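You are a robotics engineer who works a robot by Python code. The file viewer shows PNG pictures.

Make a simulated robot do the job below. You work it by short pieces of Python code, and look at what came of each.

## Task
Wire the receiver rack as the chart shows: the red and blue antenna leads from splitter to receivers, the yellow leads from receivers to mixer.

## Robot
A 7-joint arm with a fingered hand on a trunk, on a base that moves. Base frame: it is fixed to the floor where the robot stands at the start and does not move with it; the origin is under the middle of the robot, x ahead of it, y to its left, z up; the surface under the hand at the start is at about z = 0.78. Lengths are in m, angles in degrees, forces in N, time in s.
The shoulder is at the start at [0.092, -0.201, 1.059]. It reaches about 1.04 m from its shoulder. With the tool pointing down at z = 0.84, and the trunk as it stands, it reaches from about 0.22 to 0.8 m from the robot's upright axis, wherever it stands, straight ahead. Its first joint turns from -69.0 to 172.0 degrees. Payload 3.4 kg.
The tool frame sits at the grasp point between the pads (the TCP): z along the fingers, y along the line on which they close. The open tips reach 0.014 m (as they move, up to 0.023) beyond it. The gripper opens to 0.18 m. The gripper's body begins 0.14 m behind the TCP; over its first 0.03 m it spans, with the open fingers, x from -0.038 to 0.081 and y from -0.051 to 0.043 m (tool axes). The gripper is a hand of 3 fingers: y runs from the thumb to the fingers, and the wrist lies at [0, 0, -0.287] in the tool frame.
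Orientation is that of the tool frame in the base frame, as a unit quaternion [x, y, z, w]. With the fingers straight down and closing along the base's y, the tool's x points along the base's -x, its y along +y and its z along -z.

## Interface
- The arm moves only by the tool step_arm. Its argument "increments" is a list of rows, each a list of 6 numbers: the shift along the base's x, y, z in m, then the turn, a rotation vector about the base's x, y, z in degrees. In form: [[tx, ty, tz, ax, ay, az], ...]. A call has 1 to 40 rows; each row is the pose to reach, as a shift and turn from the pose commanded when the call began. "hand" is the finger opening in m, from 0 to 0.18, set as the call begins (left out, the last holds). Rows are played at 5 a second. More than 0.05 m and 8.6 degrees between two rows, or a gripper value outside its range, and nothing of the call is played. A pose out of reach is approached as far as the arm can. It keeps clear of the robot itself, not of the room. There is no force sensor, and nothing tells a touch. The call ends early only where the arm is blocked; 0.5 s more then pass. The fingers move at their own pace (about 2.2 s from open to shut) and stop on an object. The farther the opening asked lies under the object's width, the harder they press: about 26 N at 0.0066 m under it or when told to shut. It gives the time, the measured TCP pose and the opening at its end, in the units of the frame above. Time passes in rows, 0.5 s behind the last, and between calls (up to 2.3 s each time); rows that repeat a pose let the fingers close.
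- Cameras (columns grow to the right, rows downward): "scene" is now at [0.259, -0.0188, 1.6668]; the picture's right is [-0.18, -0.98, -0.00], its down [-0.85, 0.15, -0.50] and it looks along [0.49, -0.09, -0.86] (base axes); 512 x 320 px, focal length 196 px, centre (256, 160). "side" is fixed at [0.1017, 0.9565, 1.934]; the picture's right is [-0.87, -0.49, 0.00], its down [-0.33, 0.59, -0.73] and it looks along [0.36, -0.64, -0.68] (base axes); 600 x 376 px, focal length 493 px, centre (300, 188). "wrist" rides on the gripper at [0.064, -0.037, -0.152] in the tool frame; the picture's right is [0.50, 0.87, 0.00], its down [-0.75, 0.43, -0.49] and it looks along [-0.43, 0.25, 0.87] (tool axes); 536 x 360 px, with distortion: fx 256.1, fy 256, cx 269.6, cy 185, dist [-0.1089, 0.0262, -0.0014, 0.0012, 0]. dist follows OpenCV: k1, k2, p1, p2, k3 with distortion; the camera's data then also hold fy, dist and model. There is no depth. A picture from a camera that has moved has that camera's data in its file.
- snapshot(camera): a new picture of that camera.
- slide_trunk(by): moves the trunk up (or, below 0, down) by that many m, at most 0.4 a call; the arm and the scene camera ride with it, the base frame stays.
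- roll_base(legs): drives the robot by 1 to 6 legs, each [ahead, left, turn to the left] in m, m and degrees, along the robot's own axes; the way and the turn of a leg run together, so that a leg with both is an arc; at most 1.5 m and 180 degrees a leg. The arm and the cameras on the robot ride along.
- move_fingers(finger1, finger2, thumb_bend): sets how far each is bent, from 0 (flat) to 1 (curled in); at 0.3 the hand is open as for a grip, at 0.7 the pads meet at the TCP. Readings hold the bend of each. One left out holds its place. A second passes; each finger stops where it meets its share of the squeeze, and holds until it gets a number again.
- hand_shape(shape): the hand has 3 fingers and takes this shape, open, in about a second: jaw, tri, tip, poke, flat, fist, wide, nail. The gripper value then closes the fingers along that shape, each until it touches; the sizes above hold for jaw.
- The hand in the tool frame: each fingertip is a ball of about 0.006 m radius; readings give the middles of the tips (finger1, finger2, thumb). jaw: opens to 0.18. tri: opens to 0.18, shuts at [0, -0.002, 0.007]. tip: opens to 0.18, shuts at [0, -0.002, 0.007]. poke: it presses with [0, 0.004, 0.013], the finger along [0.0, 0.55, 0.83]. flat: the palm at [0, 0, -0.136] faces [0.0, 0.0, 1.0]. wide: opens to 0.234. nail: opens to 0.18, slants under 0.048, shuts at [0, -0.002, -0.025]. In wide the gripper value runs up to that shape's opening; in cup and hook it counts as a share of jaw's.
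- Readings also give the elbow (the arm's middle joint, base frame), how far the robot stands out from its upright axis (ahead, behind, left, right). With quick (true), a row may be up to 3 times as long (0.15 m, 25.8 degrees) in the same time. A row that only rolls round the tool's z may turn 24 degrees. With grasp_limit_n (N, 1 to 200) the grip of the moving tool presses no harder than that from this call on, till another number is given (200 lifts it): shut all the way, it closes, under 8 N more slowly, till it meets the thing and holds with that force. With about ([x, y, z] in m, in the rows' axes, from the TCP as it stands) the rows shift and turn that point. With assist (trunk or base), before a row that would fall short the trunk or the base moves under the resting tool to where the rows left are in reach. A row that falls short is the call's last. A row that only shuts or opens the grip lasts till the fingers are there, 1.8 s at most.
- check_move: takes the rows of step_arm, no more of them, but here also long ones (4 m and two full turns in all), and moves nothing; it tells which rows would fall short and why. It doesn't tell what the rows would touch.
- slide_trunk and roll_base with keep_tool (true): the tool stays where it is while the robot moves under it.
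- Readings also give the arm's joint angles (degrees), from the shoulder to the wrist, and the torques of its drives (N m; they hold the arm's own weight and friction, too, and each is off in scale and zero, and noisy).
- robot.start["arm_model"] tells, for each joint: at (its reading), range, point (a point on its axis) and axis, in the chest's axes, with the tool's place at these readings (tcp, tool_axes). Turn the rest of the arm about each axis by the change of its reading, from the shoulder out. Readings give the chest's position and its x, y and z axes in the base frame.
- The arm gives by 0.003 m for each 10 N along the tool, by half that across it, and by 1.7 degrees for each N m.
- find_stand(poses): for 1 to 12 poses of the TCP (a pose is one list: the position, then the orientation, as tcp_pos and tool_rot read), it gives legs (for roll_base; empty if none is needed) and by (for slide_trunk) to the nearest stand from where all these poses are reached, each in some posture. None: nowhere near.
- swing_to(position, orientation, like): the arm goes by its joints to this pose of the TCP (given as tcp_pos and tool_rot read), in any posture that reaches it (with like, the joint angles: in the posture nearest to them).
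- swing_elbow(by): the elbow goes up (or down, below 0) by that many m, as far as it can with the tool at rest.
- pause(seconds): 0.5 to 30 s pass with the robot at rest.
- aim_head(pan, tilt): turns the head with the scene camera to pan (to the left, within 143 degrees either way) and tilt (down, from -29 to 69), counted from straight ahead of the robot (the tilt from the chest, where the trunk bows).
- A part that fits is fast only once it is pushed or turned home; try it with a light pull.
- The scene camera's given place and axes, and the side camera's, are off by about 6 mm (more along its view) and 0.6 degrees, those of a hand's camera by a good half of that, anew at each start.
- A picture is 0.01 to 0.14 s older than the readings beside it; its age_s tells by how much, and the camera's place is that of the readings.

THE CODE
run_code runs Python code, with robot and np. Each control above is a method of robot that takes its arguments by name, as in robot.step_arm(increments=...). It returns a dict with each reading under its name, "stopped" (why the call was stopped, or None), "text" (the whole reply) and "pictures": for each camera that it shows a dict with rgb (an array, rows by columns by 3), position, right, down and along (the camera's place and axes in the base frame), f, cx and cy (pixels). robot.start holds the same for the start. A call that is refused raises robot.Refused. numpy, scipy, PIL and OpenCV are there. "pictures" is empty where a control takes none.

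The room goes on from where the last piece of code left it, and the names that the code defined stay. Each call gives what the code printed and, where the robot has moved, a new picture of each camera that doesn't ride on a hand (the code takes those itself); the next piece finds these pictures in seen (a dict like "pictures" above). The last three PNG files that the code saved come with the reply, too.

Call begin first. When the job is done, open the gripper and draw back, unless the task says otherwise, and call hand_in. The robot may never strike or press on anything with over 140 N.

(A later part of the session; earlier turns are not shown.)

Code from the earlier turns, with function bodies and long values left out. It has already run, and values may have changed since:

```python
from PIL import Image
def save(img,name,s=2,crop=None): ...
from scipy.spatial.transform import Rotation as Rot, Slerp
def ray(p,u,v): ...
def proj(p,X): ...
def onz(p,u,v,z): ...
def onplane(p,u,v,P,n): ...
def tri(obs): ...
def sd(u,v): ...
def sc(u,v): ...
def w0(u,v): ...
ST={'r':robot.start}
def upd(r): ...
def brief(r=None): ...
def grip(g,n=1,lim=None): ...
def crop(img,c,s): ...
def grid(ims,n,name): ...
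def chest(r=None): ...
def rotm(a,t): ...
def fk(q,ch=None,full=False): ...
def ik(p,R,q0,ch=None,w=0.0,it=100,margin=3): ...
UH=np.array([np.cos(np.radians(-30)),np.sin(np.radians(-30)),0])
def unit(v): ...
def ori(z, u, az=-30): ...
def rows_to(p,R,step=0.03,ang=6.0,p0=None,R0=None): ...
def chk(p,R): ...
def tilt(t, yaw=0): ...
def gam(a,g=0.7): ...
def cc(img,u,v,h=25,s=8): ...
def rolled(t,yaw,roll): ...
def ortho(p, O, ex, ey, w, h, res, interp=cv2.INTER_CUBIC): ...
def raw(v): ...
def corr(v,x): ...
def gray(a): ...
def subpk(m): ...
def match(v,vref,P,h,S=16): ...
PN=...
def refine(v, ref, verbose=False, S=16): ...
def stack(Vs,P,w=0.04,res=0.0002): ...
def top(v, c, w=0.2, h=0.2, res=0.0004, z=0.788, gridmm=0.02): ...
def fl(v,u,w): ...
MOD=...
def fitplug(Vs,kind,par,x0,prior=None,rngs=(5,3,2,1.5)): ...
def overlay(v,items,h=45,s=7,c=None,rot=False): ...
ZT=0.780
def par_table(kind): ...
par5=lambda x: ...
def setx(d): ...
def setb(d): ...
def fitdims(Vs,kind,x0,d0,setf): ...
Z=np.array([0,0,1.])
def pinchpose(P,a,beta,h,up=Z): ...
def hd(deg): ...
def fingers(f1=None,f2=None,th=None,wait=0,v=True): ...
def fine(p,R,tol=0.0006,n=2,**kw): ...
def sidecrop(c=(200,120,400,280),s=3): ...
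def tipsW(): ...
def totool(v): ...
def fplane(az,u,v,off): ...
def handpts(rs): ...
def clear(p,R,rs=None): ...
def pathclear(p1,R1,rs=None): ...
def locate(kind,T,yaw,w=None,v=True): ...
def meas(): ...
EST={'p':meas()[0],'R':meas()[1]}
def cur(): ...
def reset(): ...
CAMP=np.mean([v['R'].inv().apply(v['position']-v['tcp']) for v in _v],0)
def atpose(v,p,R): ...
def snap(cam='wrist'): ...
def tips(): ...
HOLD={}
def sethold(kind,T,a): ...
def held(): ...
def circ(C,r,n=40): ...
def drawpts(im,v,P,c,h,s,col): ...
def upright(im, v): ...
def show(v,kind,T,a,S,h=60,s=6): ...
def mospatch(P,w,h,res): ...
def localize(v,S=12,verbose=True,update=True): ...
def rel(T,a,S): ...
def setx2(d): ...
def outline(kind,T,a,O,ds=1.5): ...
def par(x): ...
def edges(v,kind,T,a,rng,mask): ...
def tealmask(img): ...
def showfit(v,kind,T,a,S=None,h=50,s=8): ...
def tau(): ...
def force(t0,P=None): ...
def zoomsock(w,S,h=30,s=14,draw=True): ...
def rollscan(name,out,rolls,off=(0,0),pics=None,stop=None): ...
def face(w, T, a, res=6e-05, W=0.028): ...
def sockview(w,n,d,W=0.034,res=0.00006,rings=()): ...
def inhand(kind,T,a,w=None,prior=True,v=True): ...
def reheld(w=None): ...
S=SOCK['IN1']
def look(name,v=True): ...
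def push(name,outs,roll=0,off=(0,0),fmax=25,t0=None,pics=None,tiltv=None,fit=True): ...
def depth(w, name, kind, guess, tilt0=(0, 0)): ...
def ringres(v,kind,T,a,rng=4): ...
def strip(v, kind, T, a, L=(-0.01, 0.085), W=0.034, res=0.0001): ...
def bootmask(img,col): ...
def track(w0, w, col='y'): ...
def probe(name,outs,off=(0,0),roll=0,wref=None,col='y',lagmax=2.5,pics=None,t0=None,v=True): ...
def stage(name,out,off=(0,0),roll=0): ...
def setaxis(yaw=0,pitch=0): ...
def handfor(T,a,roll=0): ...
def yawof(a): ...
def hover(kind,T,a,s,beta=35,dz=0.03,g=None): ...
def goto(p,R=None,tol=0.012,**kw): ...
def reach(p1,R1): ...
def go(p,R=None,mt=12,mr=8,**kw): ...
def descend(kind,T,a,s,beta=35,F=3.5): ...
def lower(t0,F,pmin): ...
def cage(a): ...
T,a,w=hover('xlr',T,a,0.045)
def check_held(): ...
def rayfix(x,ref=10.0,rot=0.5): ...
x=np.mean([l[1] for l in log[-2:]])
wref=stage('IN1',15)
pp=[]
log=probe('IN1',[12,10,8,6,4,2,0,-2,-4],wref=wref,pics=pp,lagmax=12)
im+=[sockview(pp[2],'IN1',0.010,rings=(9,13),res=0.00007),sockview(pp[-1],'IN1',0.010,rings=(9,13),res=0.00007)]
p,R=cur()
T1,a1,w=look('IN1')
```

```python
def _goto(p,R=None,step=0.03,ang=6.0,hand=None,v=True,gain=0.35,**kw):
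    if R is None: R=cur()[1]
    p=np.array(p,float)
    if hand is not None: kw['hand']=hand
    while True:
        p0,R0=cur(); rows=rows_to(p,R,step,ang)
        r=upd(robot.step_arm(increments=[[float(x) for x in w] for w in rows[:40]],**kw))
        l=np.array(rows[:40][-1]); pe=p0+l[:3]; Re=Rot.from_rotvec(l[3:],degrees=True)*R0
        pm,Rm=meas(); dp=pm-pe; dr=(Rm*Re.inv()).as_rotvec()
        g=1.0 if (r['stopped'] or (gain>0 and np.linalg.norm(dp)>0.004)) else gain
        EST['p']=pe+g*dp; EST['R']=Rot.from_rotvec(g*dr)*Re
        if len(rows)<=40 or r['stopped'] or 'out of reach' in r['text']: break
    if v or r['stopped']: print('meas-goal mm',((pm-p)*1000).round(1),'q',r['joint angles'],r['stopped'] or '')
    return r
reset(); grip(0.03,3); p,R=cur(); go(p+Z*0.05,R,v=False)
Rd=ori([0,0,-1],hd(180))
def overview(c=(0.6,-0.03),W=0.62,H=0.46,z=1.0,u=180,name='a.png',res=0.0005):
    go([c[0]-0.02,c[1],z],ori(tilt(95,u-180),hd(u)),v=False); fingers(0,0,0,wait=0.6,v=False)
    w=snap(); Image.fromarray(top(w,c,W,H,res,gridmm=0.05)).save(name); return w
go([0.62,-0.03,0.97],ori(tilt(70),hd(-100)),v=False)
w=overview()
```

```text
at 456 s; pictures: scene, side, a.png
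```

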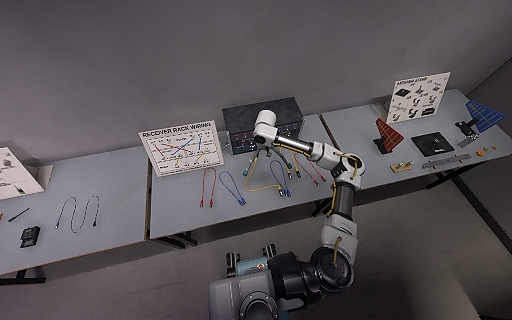

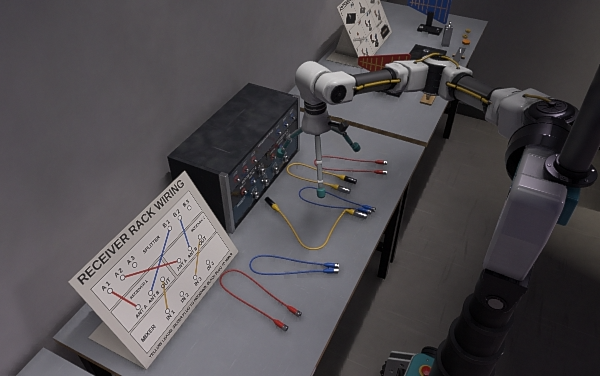

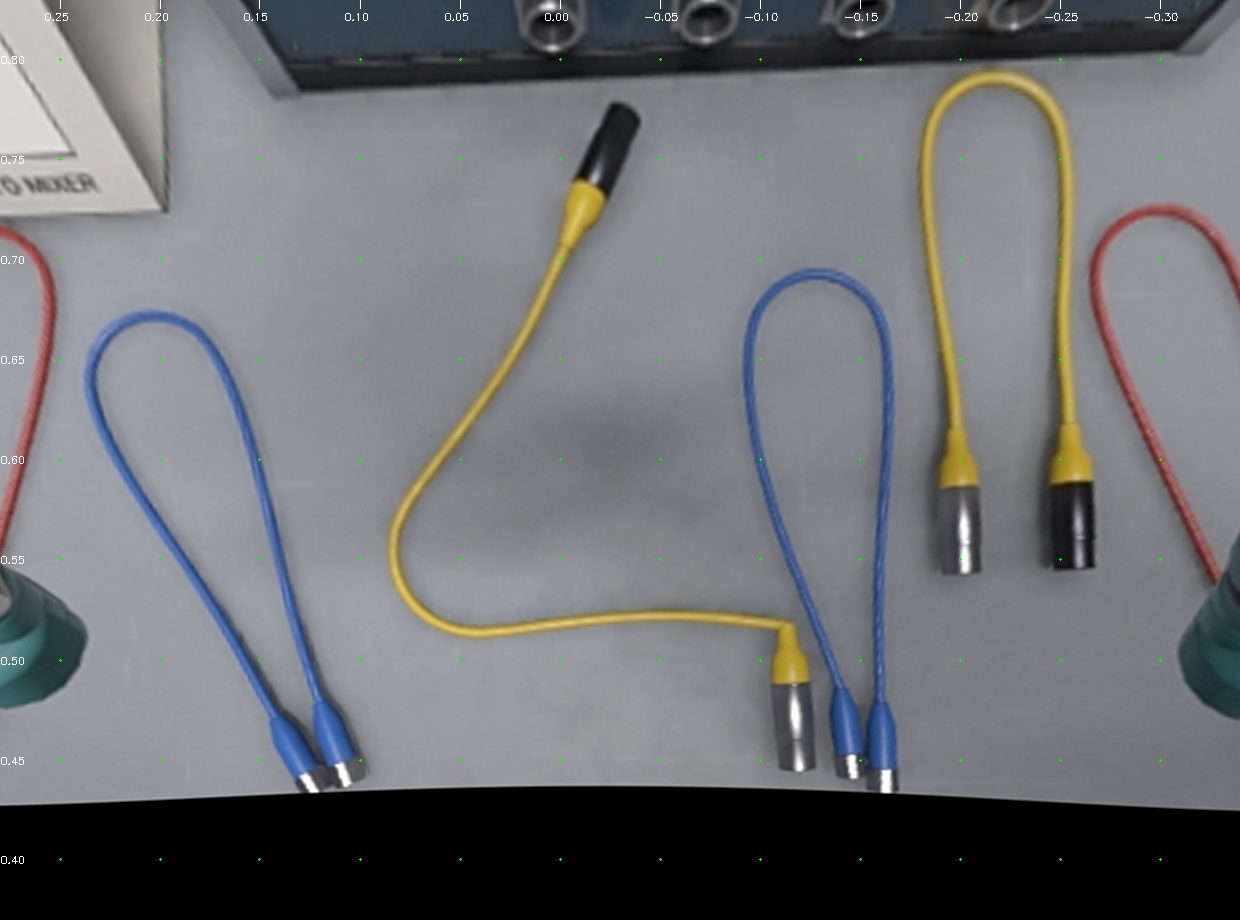

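```python
T,a,w=locate('xlr',[0.774,-0.033],-22,w)
go([0.62,-0.03,0.97],ori(tilt(70),hd(-100)),v=False)
fingers(0.62,0.62,0.64,wait=1.2)
T,a,w=hover('xlr',T,a,0.046)
p,t0=descend('xlr',T,a,0.046,F=2)
fingers(0.65,0.65); p=lower(t0,3,p-Z*0.005)
fingers(0.70,0.70); print(force(t0).round(1))
UP0=cur()[1].inv().apply(Z); A0=cur()[1].inv().apply(a)
goto(p+Z*0.012-a*0.02,R:=cur()[1],step=0.005); print(tips()); check_held()
T1,a1,w=inhand('xlr',T+Z*0.008-a*0.02,a); sethold('xlr',T1,a1); ws=[w]
for b in (0.72,0.76,0.8):
    fingers(b,b); ws.append(reheld()); check_held()
grid([overlay(x,[],55,5,c=(270,165),rot=True) for x in ws],2,'a.png')
```

```text
xlr tip [ 0.7706 -0.0319  0.7895] yaw -23.8 e 0.16
bend [0.62, 0.62, 0.64] tips mm [[20.0, 11.9, 7.0], [-20.7, 11.5, 7.9], [0.1, -20.4, 6.7]] gap 0.0236 
xlr tip [ 0.7695 -0.0319  0.7895] yaw -24.2 e 0.24
down F -3.4 ball z [5.4 4.3] [[20.6, 11.4, 6.8], [-21.7, 12.5, 7.3], [0.1, -20.4, 6.7]]
bend [0.64, 0.64, 0.64] tips mm [[17.2, 8.1, 8.0], [-17.0, 10.2, 7.6], [0.1, -20.4, 6.7]] gap 0.0176 
down F -3.8 ball z [4.7 5.5] [[16.0, 9.2, 6.0], [-14.3, 8.4, 5.7], [0.1, -20.4, 6.7]]
bend [0.69, 0.64, 0.64] tips mm [[7.2, 5.9, 9.3], [-18.7, 5.4, 9.8], [0.1, -20.4, 6.7]] gap 0.0114 
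[-0.5 -0.3 -2.3]
meas-goal mm [-1.1 -1.2 -1.1] q [64.2, 24.7, -112.5, 91.1, 7.7, -83.1, -57.4] 
[[6.3, 9.4, 9.3], [-19.2, 6.5, 10.1], [0.1, -20.4, 6.7]]
plug tip [ 0.7512 -0.0285  0.7981] yaw -33.4 pitch 6.2 | pinch s 46.2 lat 3.0 up -1.8 thumb s 28.9 D 25.3 e 0.43
bend [0.75, 0.73, 0.64] tips mm [[-5.8, -5.7, 1.0], [5.7, 6.1, 2.9], [0.1, -20.4, 6.7]] gap 0.0019 
plug tip [ 0.7342 -0.0386  0.8141] yaw -34.3 pitch 3.6 | pinch s 39.0 lat -6.6 up -13.1 thumb s 22.6 D 17.8 e 0.61
Traceback (most recent call last):
  File "code76", line 13, in <module>
    fingers(b,b); ws.append(reheld()); check_held()
                                       ~~~~~~~~~~^^
  File "code72", line 4, in check_held
    if tp[0,0]-tp[1,0]<0.012: raise Exception('lost it '+str(tips()))
                              ^^^^^^^^^^^^^^^^^^^^^^^^^^^^^^^^^^^^^^^
Exception: lost it [[-5.8, -5.7, 1.0], [5.7, 6.1, 2.9], [0.1, -20.4, 6.7]]
at 476 s; pictures: scene, side
```

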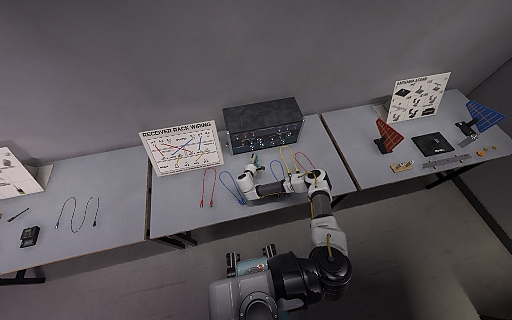

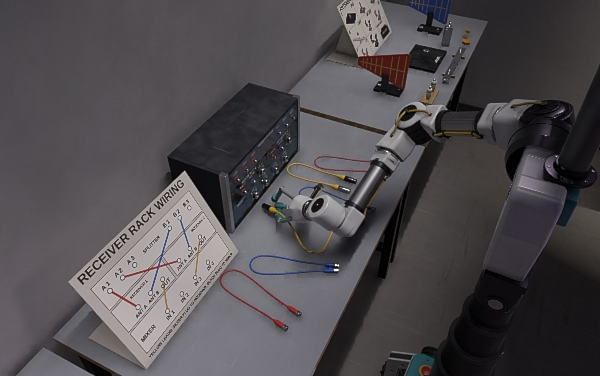

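```python
fingers(0.6,0.6,0.6); p,R=cur(); go(p+Z*0.03-PN*0.02,R,v=False); go(p+Z*0.1-PN*0.05,R,v=False)
w=snap(); Image.fromarray(top(w,(0.72,0.0),0.2,0.2,0.0004)).save('b.png')
go([0.6,0.05,0.97],ori(tilt(70),hd(-110)),v=False)
r=upd(robot.roll_base(legs=[[0,0.13,0]])); reset(); print(r['robot x, y, heading'])
w=overview((0.56,0.22),0.5,0.42,z=0.97)
```

```text
bend [0.6, 0.6, 0.6] tips mm [[24.6, 14.4, 6.5], [-24.4, 14.5, 8.0], [-0.2, -28.5, 6.4]] gap 0.0349 
[0.022, 0.2471, 0.3]
at 490 s; pictures: scene, side, b.png, a.png
```

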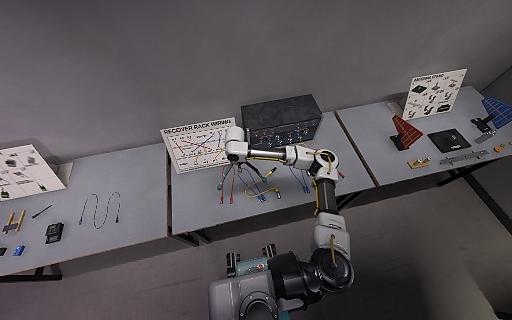

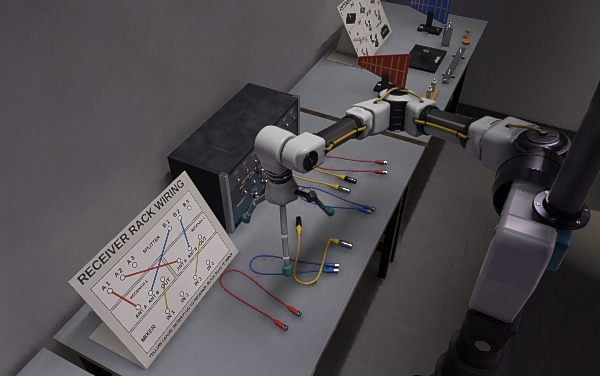

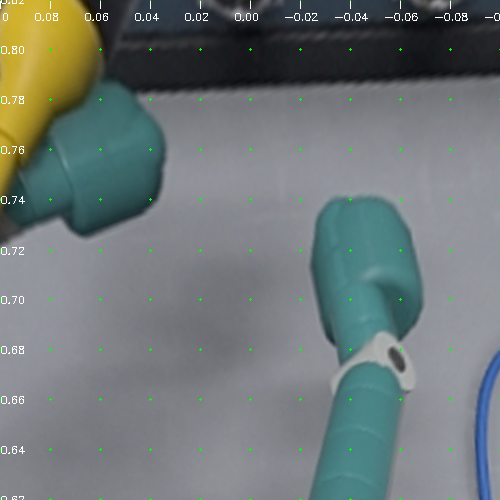

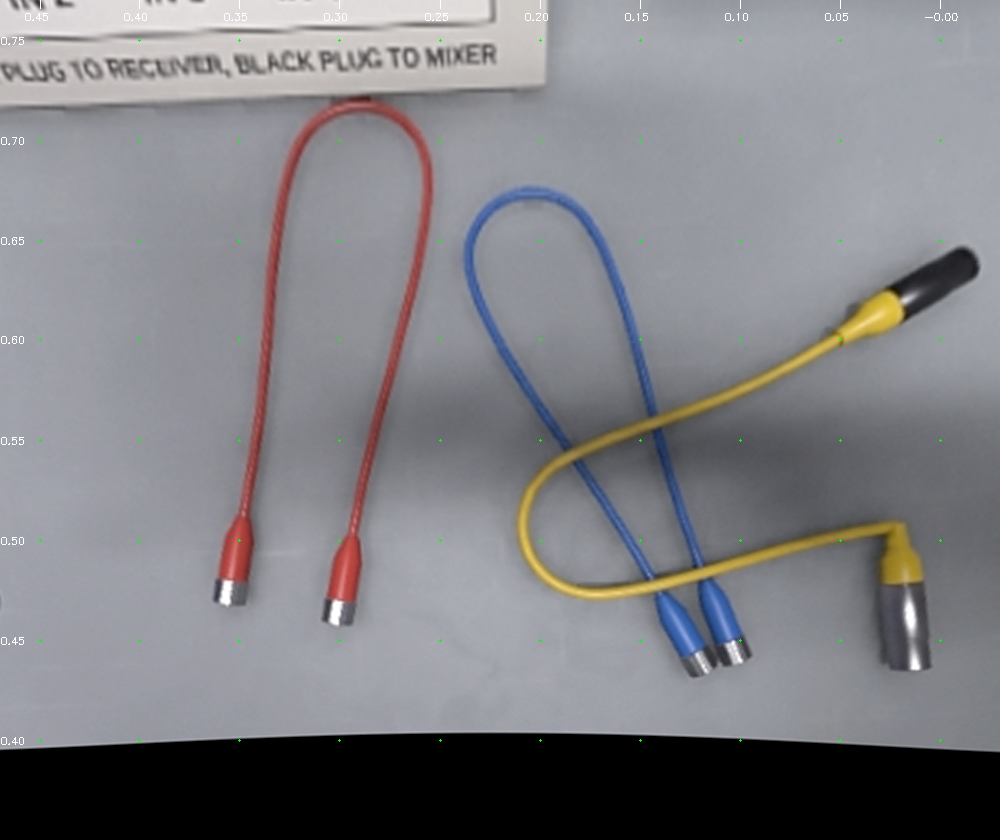

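```python
Tr,ar,w=locate('bnc',[0.459,0.300],172,w)
def jawpose(kind,T,a,s,side):
    # vertical tool, finger 2 alone on one side; side=+1: camera on the plug's right
    rt=np.cross(a,Z)*side; D=MOD[kind]['R']/1000+0.004; r=2*D/1.5
    R=ori([0,0,-1],rt); P=T-a*s
    return P-rt*(r-D)*(-1)*(-1)+Z*0.007,R
def jawpose(kind,T,a,s,side):
    rt=np.cross(a,Z)*side; D=MOD[kind]['R']/1000+0.004; r=2*D/1.5
    R=ori([0,0,-1],rt); P=T-a*s      # finger 2 is at -rt*r from the TCP, and D from the axis
    return P+rt*(r-D)+Z*0.007,R
grip(0.042,3)
p,R=jawpose('bnc',Tr,ar,0.019,1); print(R.apply(UH))
go(p+Z*0.1,R); go(p+Z*0.03,R); Tr,ar,w=locate('bnc',Tr,yawof(ar)); im=[showfit(w,'bnc',Tr,ar,None,50,5)]
p,R=jawpose('bnc',Tr,ar,0.019,1); goto(p+Z*0.0005,R,step=0.008)
grip(0.0,5,lim=12); print(tips()); im+=[overlay(snap(),[],50,5,c=(270,165))]
goto(p+Z*0.025,R,step=0.006); print(tips()); im+=[overlay(snap(),[],50,5,c=(270,165))]
grid(im,3,'a.png')
```

```text
bnc tip [0.4585 0.3015 0.7875] yaw 170.2 e 0.09
[0.1705 0.9854 0.    ]
meas-goal mm [0.8 8.2 0.3] q [65.5, 18.0, -81.7, 112.8, 67.7, -98.7, 131.3] 
meas-goal mm [-1.4  0.6  0.2] q [61.2, 18.7, -87.1, 109.1, 61.1, -92.9, 128.5] 
bnc tip [0.4577 0.3042 0.7875] yaw 169.9 e 0.20
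meas-goal mm [ 0.  -0.2  0.2] q [59.1, 18.1, -88.4, 106.3, 58.5, -90.6, 127.8] 
[[4.9, 2.3, 5.4], [-14.9, 10.1, 8.6], [-0.2, -6.6, 6.4]]
meas-goal mm [ 0.8 -0.4  0.1] q [61.0, 18.4, -87.4, 108.5, 60.7, -92.4, 128.9] 
[[5.3, 0.8, 5.2], [-14.9, 10.1, 8.6], [-0.2, -6.6, 6.4]]
at 503 s; pictures: scene, side, a.png
```

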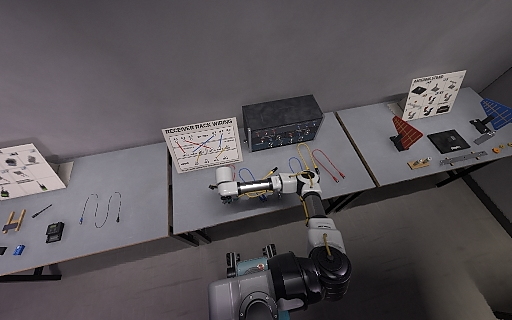

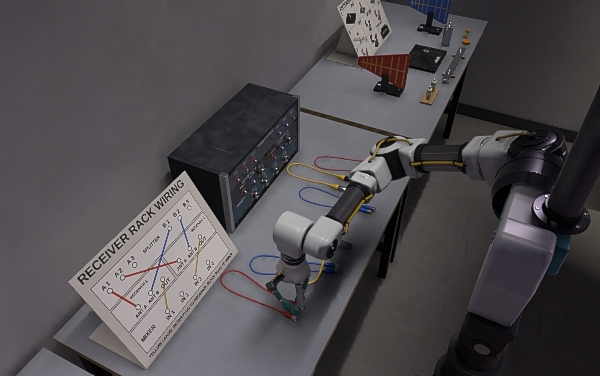

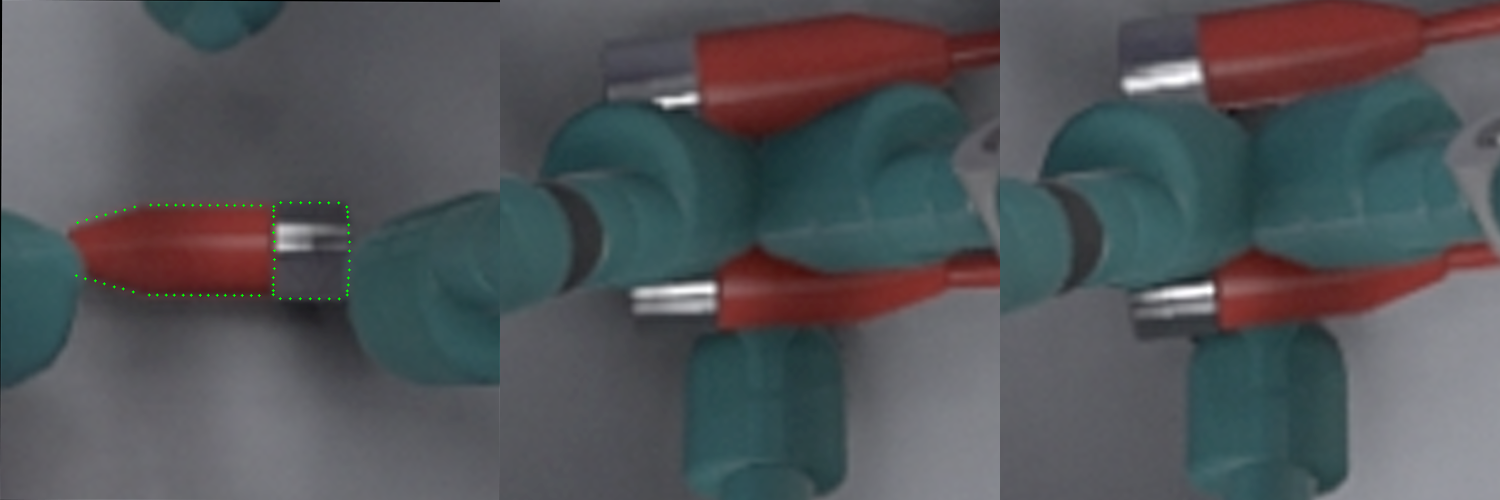

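```python
p,R=cur(); 
def turn(R,d): return Rot.from_euler('z',d,degrees=True)*R
SC=(190,150,400,350)
ims=[]
go([0.50,0.29,0.92],turn(R,40),step=0.02); ims.append(sidecrop(SC,2.5))
go([0.54,0.26,1.02],turn(R,110),step=0.02); ims.append(sidecrop(SC,2.5))
go([0.60,0.20,1.02],turn(R,190),step=0.02); ims.append(sidecrop(SC,2.5)); print(tips())
grid(ims,3,'a.png')
```

```text
meas-goal mm [ 0.1 -0.6 -1.2] q [73.0, 20.7, -84.6, 112.4, 73.9, -95.7, 90.6] 
meas-goal mm [-1.2  0.3  0.4] q [83.8, 23.5, -80.3, 109.8, 86.0, -98.6, 15.4] 
meas-goal mm [ 0.3 -0.2  0. ] q [85.6, 27.6, -81.1, 101.5, 86.4, -97.6, -76.5] 
[[5.3, 0.8, 5.2], [-15.6, 9.9, 8.3], [0.1, -5.6, 4.8]]
at 511 s; pictures: scene, side, a.png
```

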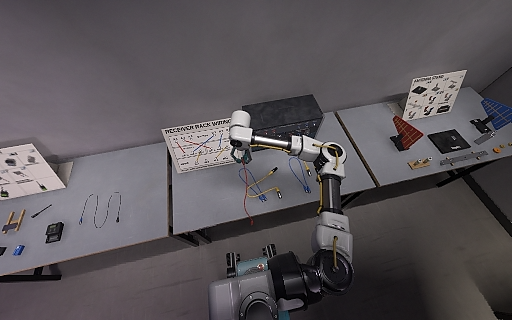

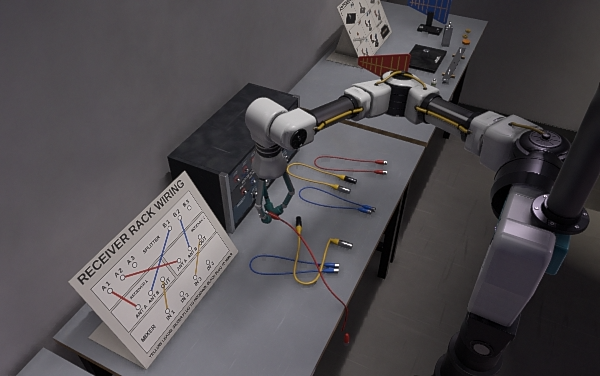

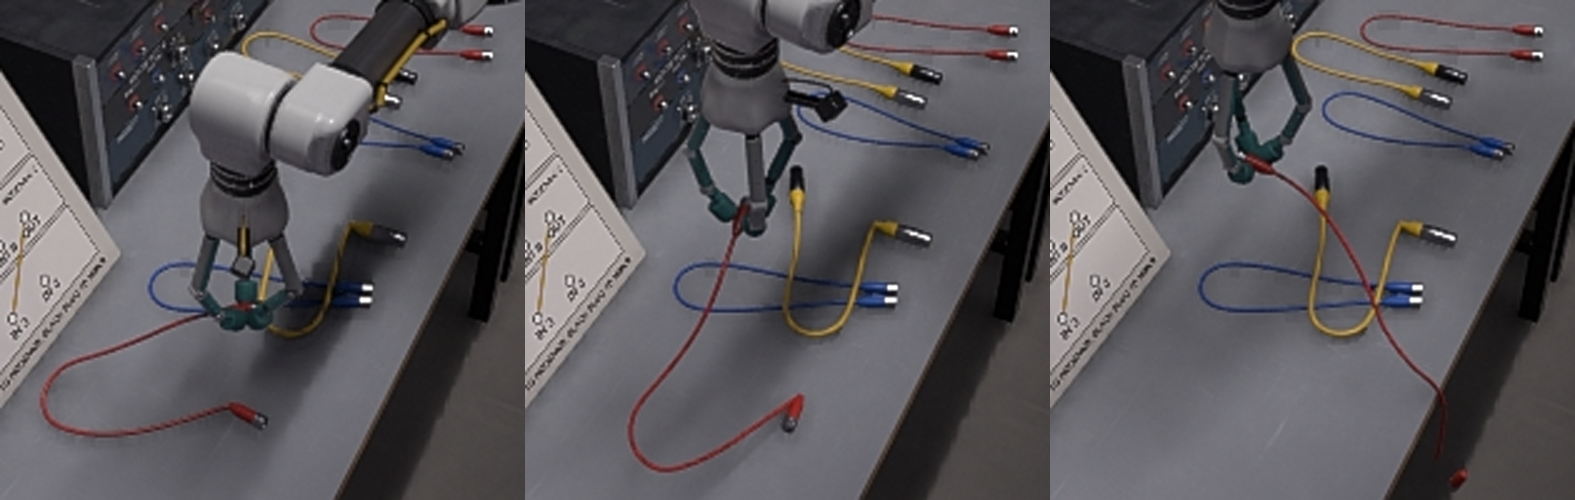

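```python
SC=(190,120,420,376)
upd(robot.pause(seconds=2)); ims=[sidecrop(SC,2.5)]
p,R=cur(); go([0.62,0.20,1.17],R,step=0.012); upd(robot.pause(seconds=1.5)); ims.append(sidecrop(SC,2.5)); print(tips())
ims.append(crop(snap('scene')['rgb'],(170,90,330,270),3.5))
grid(ims,3,'a.png')
```

```text
meas-goal mm [ 1.1 -1.  -0.6] q [102.4, 24.1, -81.7, 91.5, 100.8, -103.0, -80.5] 
[[4.0, 1.7, 5.0], [-15.6, 9.9, 8.3], [0.1, -5.6, 4.8]]
at 521 s; pictures: scene, side, a.png
```

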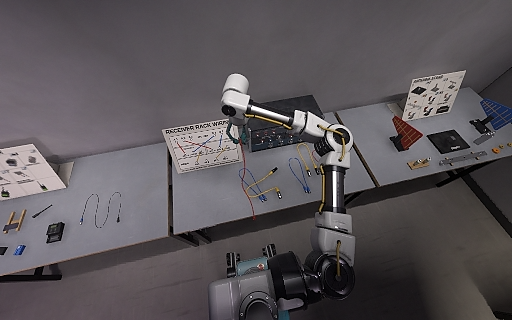

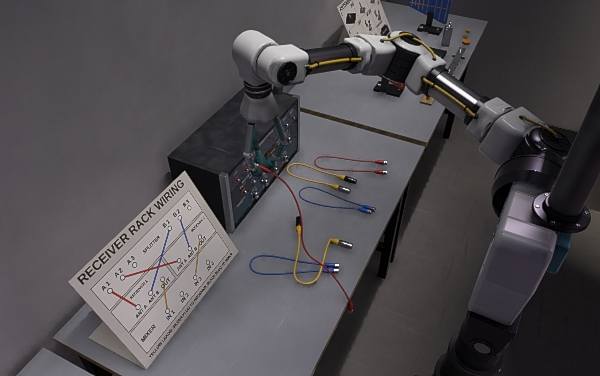

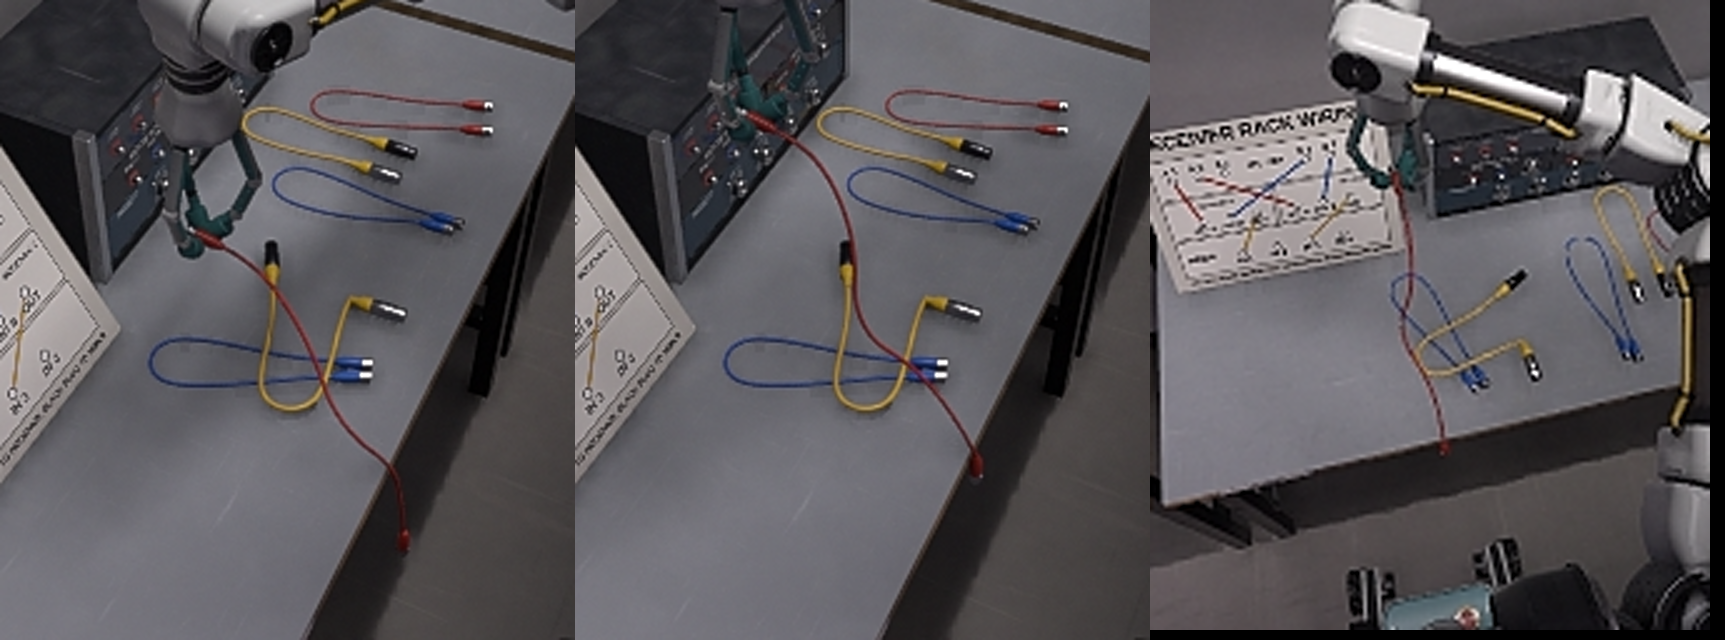

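```python
p,R=cur(); go([0.58,0.20,1.17],R,step=0.01)
r=upd(robot.slide_trunk(by=0.12)); reset(); upd(robot.pause(seconds=2)); print(tips(),cur()[0])
SC=(190,60,420,376)
s_=snap('side'); c_=snap('scene')
grid([crop(s_['rgb'],SC,2.5),crop(c_['rgb'],(170,70,330,290),3.5)],2,'a.png')
```

```text
meas-goal mm [ 0.   0.  -0.3] q [102.3, 27.4, -80.3, 100.6, 102.7, -102.9, -74.4] 
[[5.2, 0.7, 4.6], [-15.6, 9.9, 8.3], [0.3, -5.9, 5.3]] [0.5819 0.2    1.2893]
at 526 s; pictures: scene, side, a.png
```

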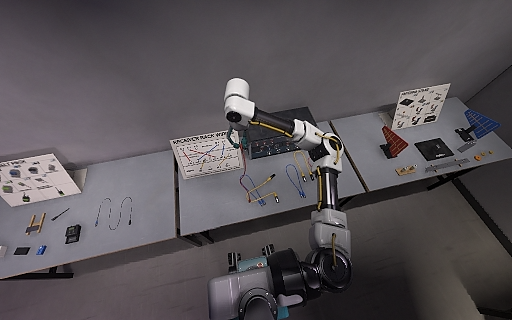

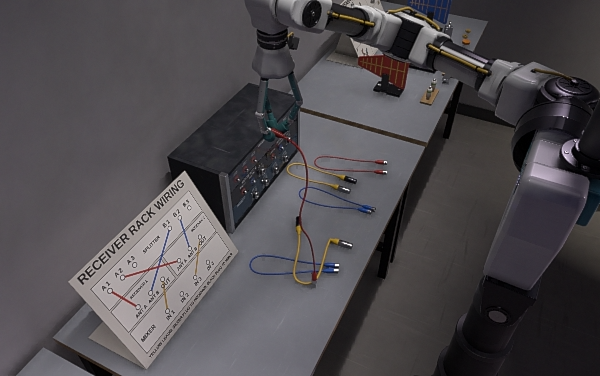

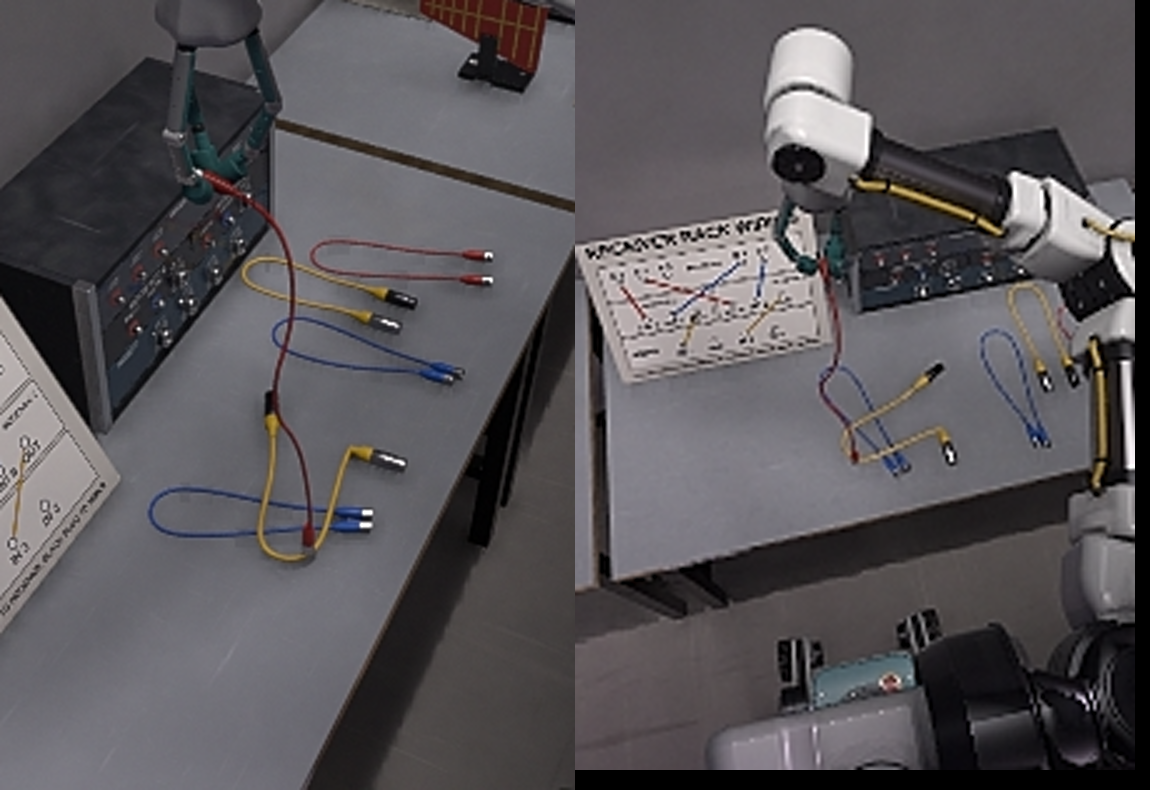

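```python
p,R=cur(); go([0.64,0.27,1.28],R,step=0.008); upd(robot.pause(seconds=1))
r=upd(robot.slide_trunk(by=-0.12)); reset()
SC=(170,120,400,376); ims=[sidecrop(SC,2.3)]
go([0.66,0.31,1.0],R,step=0.012); ims.append(sidecrop(SC,2.3))
go([0.655,0.33,0.86],R,step=0.012); ims.append(sidecrop(SC,2.3)); print(tips())
grid(ims,3,'a.png')
```

```text
meas-goal mm [-1.2  0.4  0.8] q [100.3, 13.2, -81.1, 80.4, 98.0, -102.8, -81.0] 
meas-goal mm [ 0.6 -0.2 -1.9] q [85.1, 8.0, -82.0, 76.5, 82.5, -95.8, -82.1] 
meas-goal mm [-0.3 -0.3 -2. ] q [75.2, 4.1, -88.5, 69.7, 75.0, -85.1, -83.8] 
[[3.9, 1.0, 5.0], [-15.3, 9.8, 7.3], [0.3, -5.9, 5.3]]
at 540 s; pictures: scene, side, a.png
```

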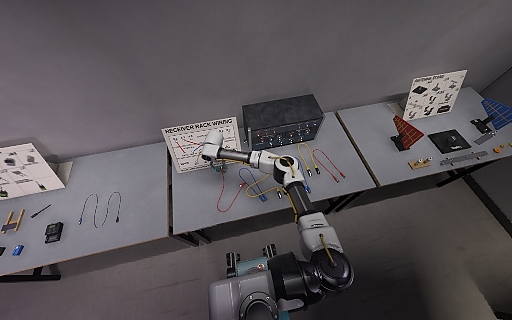

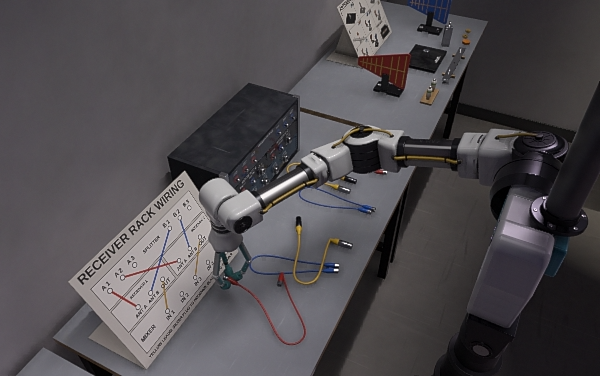

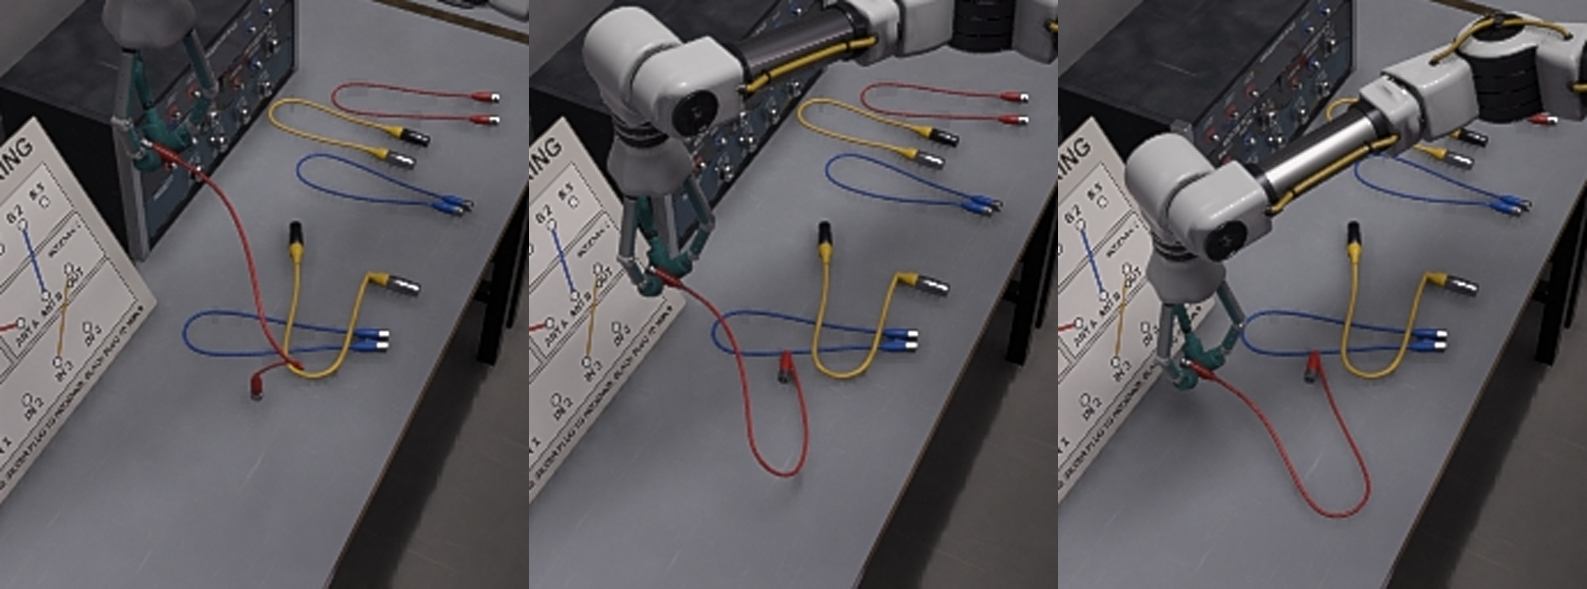

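```python
p,R=cur(); goto([0.655,0.33,0.7955],R,step=0.01)
grip(0.042,3); p,R=cur(); go(p+Z*0.06,R,v=False)
w=snap(); Image.fromarray(top(w,(0.63,0.3),0.22,0.2,0.0003)).save('a.png')
fingers(0.69,0.69,0.6); fingers(0.70,0.70,0.6)
grip(0.0,1); print(tips()); grip(0.0,3); print(tips())
fingers(0.69,0.69,0.6); fingers(0.8,0.8,0.6); fingers(0.69,0.69,0.6)
```

```text
meas-goal mm [ 1.  -0.3  0.6] q [70.5, 1.8, -90.5, 63.1, 71.9, -80.0, -86.8] 
bend [0.69, 0.69, 0.6] tips mm [[8.0, 3.6, 6.7], [-7.7, 3.4, 7.6], [0.1, -28.8, 6.2]] gap 0.0192 
bend [0.7, 0.7, 0.6] tips mm [[5.6, 4.1, 6.7], [-5.7, 2.4, 7.0], [0.1, -28.8, 6.2]] gap 0.0179 
[[4.6, 2.9, 8.1], [-5.4, 3.4, 8.0], [-0.4, -7.6, 8.3]]
[[4.6, 2.0, 7.6], [-4.3, 1.9, 7.7], [0.2, -4.6, 7.1]]
bend [0.69, 0.69, 0.6] tips mm [[7.3, 3.1, 8.4], [-7.4, 3.8, 8.6], [-0.2, -29.1, 7.1]] gap 0.0182 
bend [0.71, 0.71, 0.6] tips mm [[3.9, -2.5, 6.1], [-3.7, -1.9, 5.9], [-0.2, -29.1, 7.1]] gap 0.0125 
bend [0.69, 0.69, 0.6] tips mm [[8.2, 3.5, 6.8], [-8.2, 3.6, 7.3], [-0.2, -29.1, 7.1]] gap 0.019
at 553 s; pictures: scene, side, a.png
```

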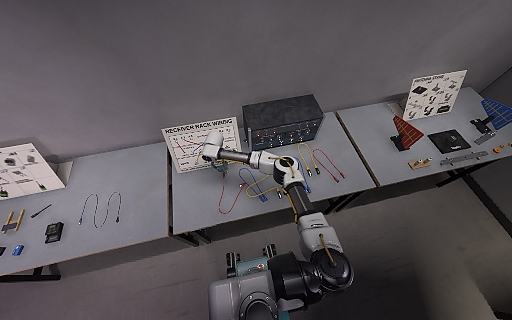

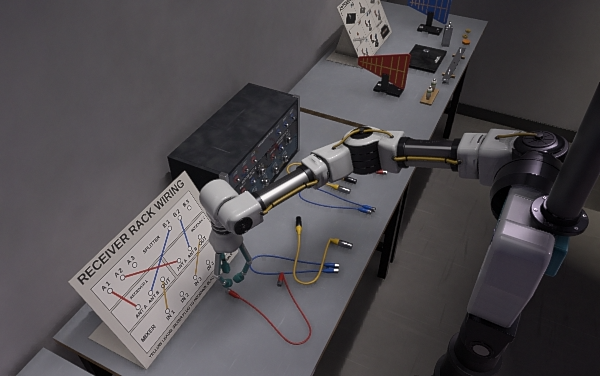

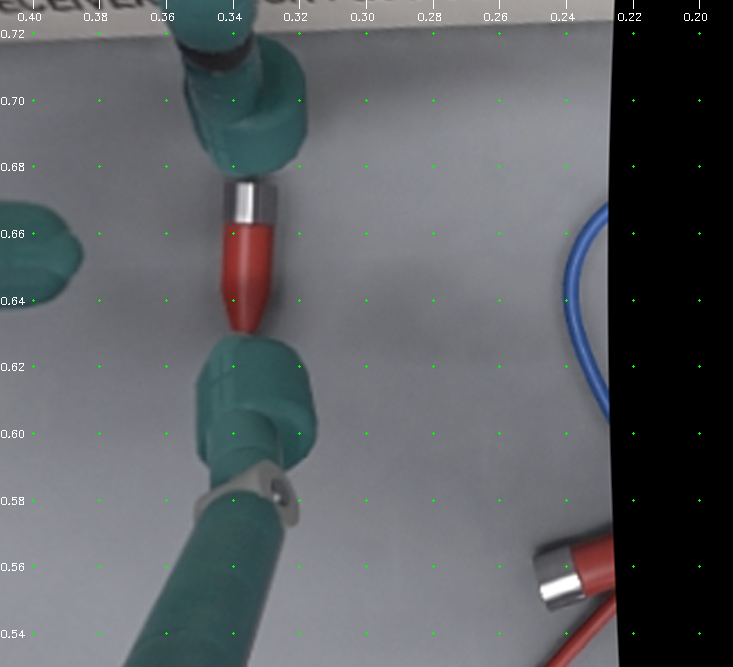

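```python
def parpose(P,a,beta,y0,rho=0.0):
    # P on the plug's axis goes to tool point (0,-y0,0.007); thumb on the plug's right, rolled down by rho
    b=np.radians(beta); a=unit(a); rt=unit(np.cross(a,Z)); up=np.cross(rt,a)
    Q=Rot.from_rotvec(a*np.radians(rho)); rt,up=Q.apply(rt),Q.apply(up)
    R=ori(a*np.cos(b)-up*np.sin(b),rt,-90)
    return np.array(P)-R.apply([0,-y0,0.007]),R
Tr,ar,w=locate('bnc',[0.675,0.3355],-2,w)
fingers(0.705,0.705,0.585)
for b in (50,55,60,65):
    p,R=parpose(Tr-ar*0.025+Z*0.0015,ar,b,0.0135,5); print(b,clear(p,R),((p+R.apply(np.array(ST['r']['fingertips'])))[:,2]-ZT)*1000,ik(p,R,ST['r']['joint angles'])[0].round(0))
p,R=parpose(Tr-ar*0.025+Z*0.0015,ar,60,0.0135,5)
go(p+Z*0.07-ar*0.02,R); go(p+Z*0.025,R)
Tr,ar,w=locate('bnc',Tr,-2)
grid([showfit(w,'bnc',Tr,ar,None,55,6),upright(np.pad(w['rgb'],((150,150),(62,62),(0,0))),w)],2,'a.png')
```

```text
bnc tip [0.6746 0.3346 0.7875] yaw -2.9 e 0.13
bend [0.7, 0.7, 0.58] tips mm [[5.8, 2.7, 7.4], [-5.7, 3.1, 7.0], [-0.3, -32.6, 7.5]] gap 0.0216 
50 {'table': (np.float64(-4.2), 1), 'rack': (np.float64(201.7), 24), 'chart': np.float64(63.2)} [ 6.3927 14.0967  7.1459] [ 51.  12. -92.  91.   9. -77.   5.]
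55 {'table': (np.float64(-3.2), 1), 'rack': (np.float64(201.1), 24), 'chart': np.float64(62.2)} [ 6.7714 13.7037  7.0987] [ 53.  12. -91.  91.  17. -76.   3.]
60 {'table': (np.float64(-2.1), 1), 'rack': (np.float64(200.5), 24), 'chart': np.float64(61.1)} [ 7.1779 13.2859  7.0534] [ 56.  12. -90.  90.  25. -76.   0.]
65 {'table': (np.float64(-1.0), 1), 'rack': (np.float64(199.9), 24), 'chart': np.float64(59.8)} [ 7.6089 12.8465  7.0102] [ 58.  11. -89.  88.  33. -76.  -3.]
meas-goal mm [-0.2 -0.2 -0.8] q [59.7, 13.5, -87.9, 101.0, 28.8, -85.8, 2.0] 
meas-goal mm [ 0.1 -0.7  0.5] q [57.7, 12.0, -89.4, 93.1, 27.2, -79.7, 0.2] 
bnc tip [0.6757 0.3348 0.7875] yaw -3.3 e 0.10
at 558 s; pictures: scene, side, a.png
```

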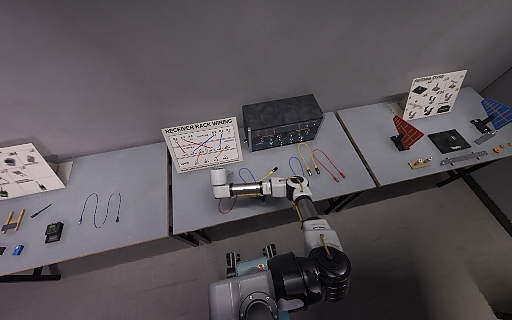

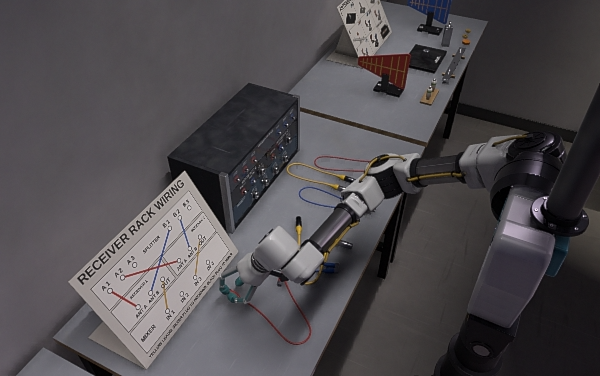

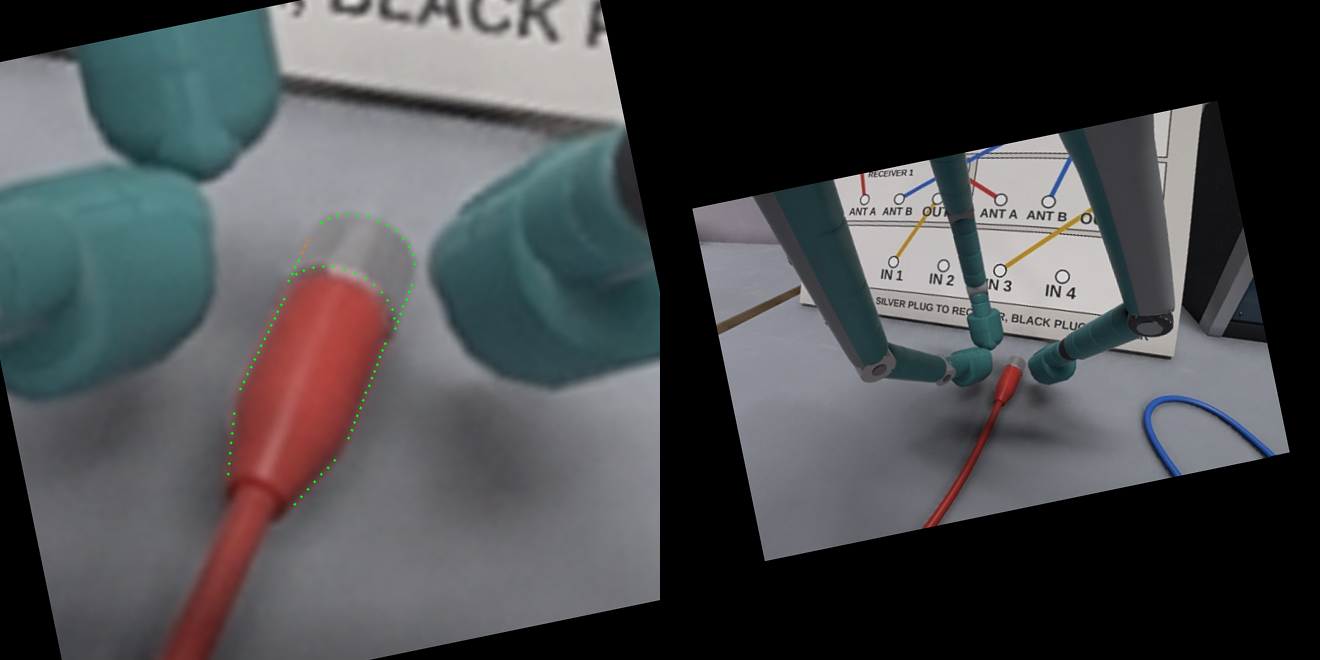

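```python
MOD['bnc']=dict(seg=[(1,7.55,10.2,7.55),(13.5,7.05,31,7.05),(33.5,6.7,42.6,4.2)],ring=[(0,7.55,'tip'),(11.5,7.3,'mid'),(44.01,3.4,'mid')],R=7.5)
def touchdown(p,R,start=0.004,maxd=0.005,F=1.5):
    goto(p+Z*(start+0.004),R,step=0.008,v=False); goto(p+Z*start,R,step=0.004,v=False); t0=tau(); f0=np.array(ST['r']['fingertips']); dz=start
    while dz>-maxd:
        dz-=0.001; goto(p+Z*dz,R,gain=0,v=False); f=force(t0)[2]; ch=np.abs(np.array(ST['r']['fingertips'])-f0).max(1)>0
        if f<-F or ch.any(): break
    print('touch at dz %.1f F %.1f'%(dz*1000,f),ch,tips()); return p+Z*dz
p,R=parpose(Tr-ar*0.026+Z*0.0015,ar,60,0.0135,5)
p1=touchdown(p,R); goto(p1+Z*0.001,R,gain=0,v=False); ws=[snap()]
grip(0.0,5,lim=16); print(tips()); ws.append(snap())
goto(p1+Z*0.02,R,step=0.005); print(tips()); ws.append(snap())
grid([upright(overlay(x,[],50,5,c=(262,160)),x) for x in ws],3,'a.png')
```

```text
touch at dz 0.0 F -2.3 [False False False] [[5.8, 2.7, 7.4], [-5.7, 3.1, 7.0], [-0.3, -32.6, 7.5]]
[[3.9, 0.4, 8.6], [-4.8, 0.2, 6.8], [-0.3, -20.4, 5.4]]
meas-goal mm [-0.5 -0.5 -0.5] q [57.7, 11.7, -90.2, 92.4, 26.6, -79.2, 1.3] 
[[3.9, 0.4, 8.6], [-2.7, 0.1, 6.7], [-0.3, -20.4, 5.4]]
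at 565 s; pictures: scene, side, a.png
```

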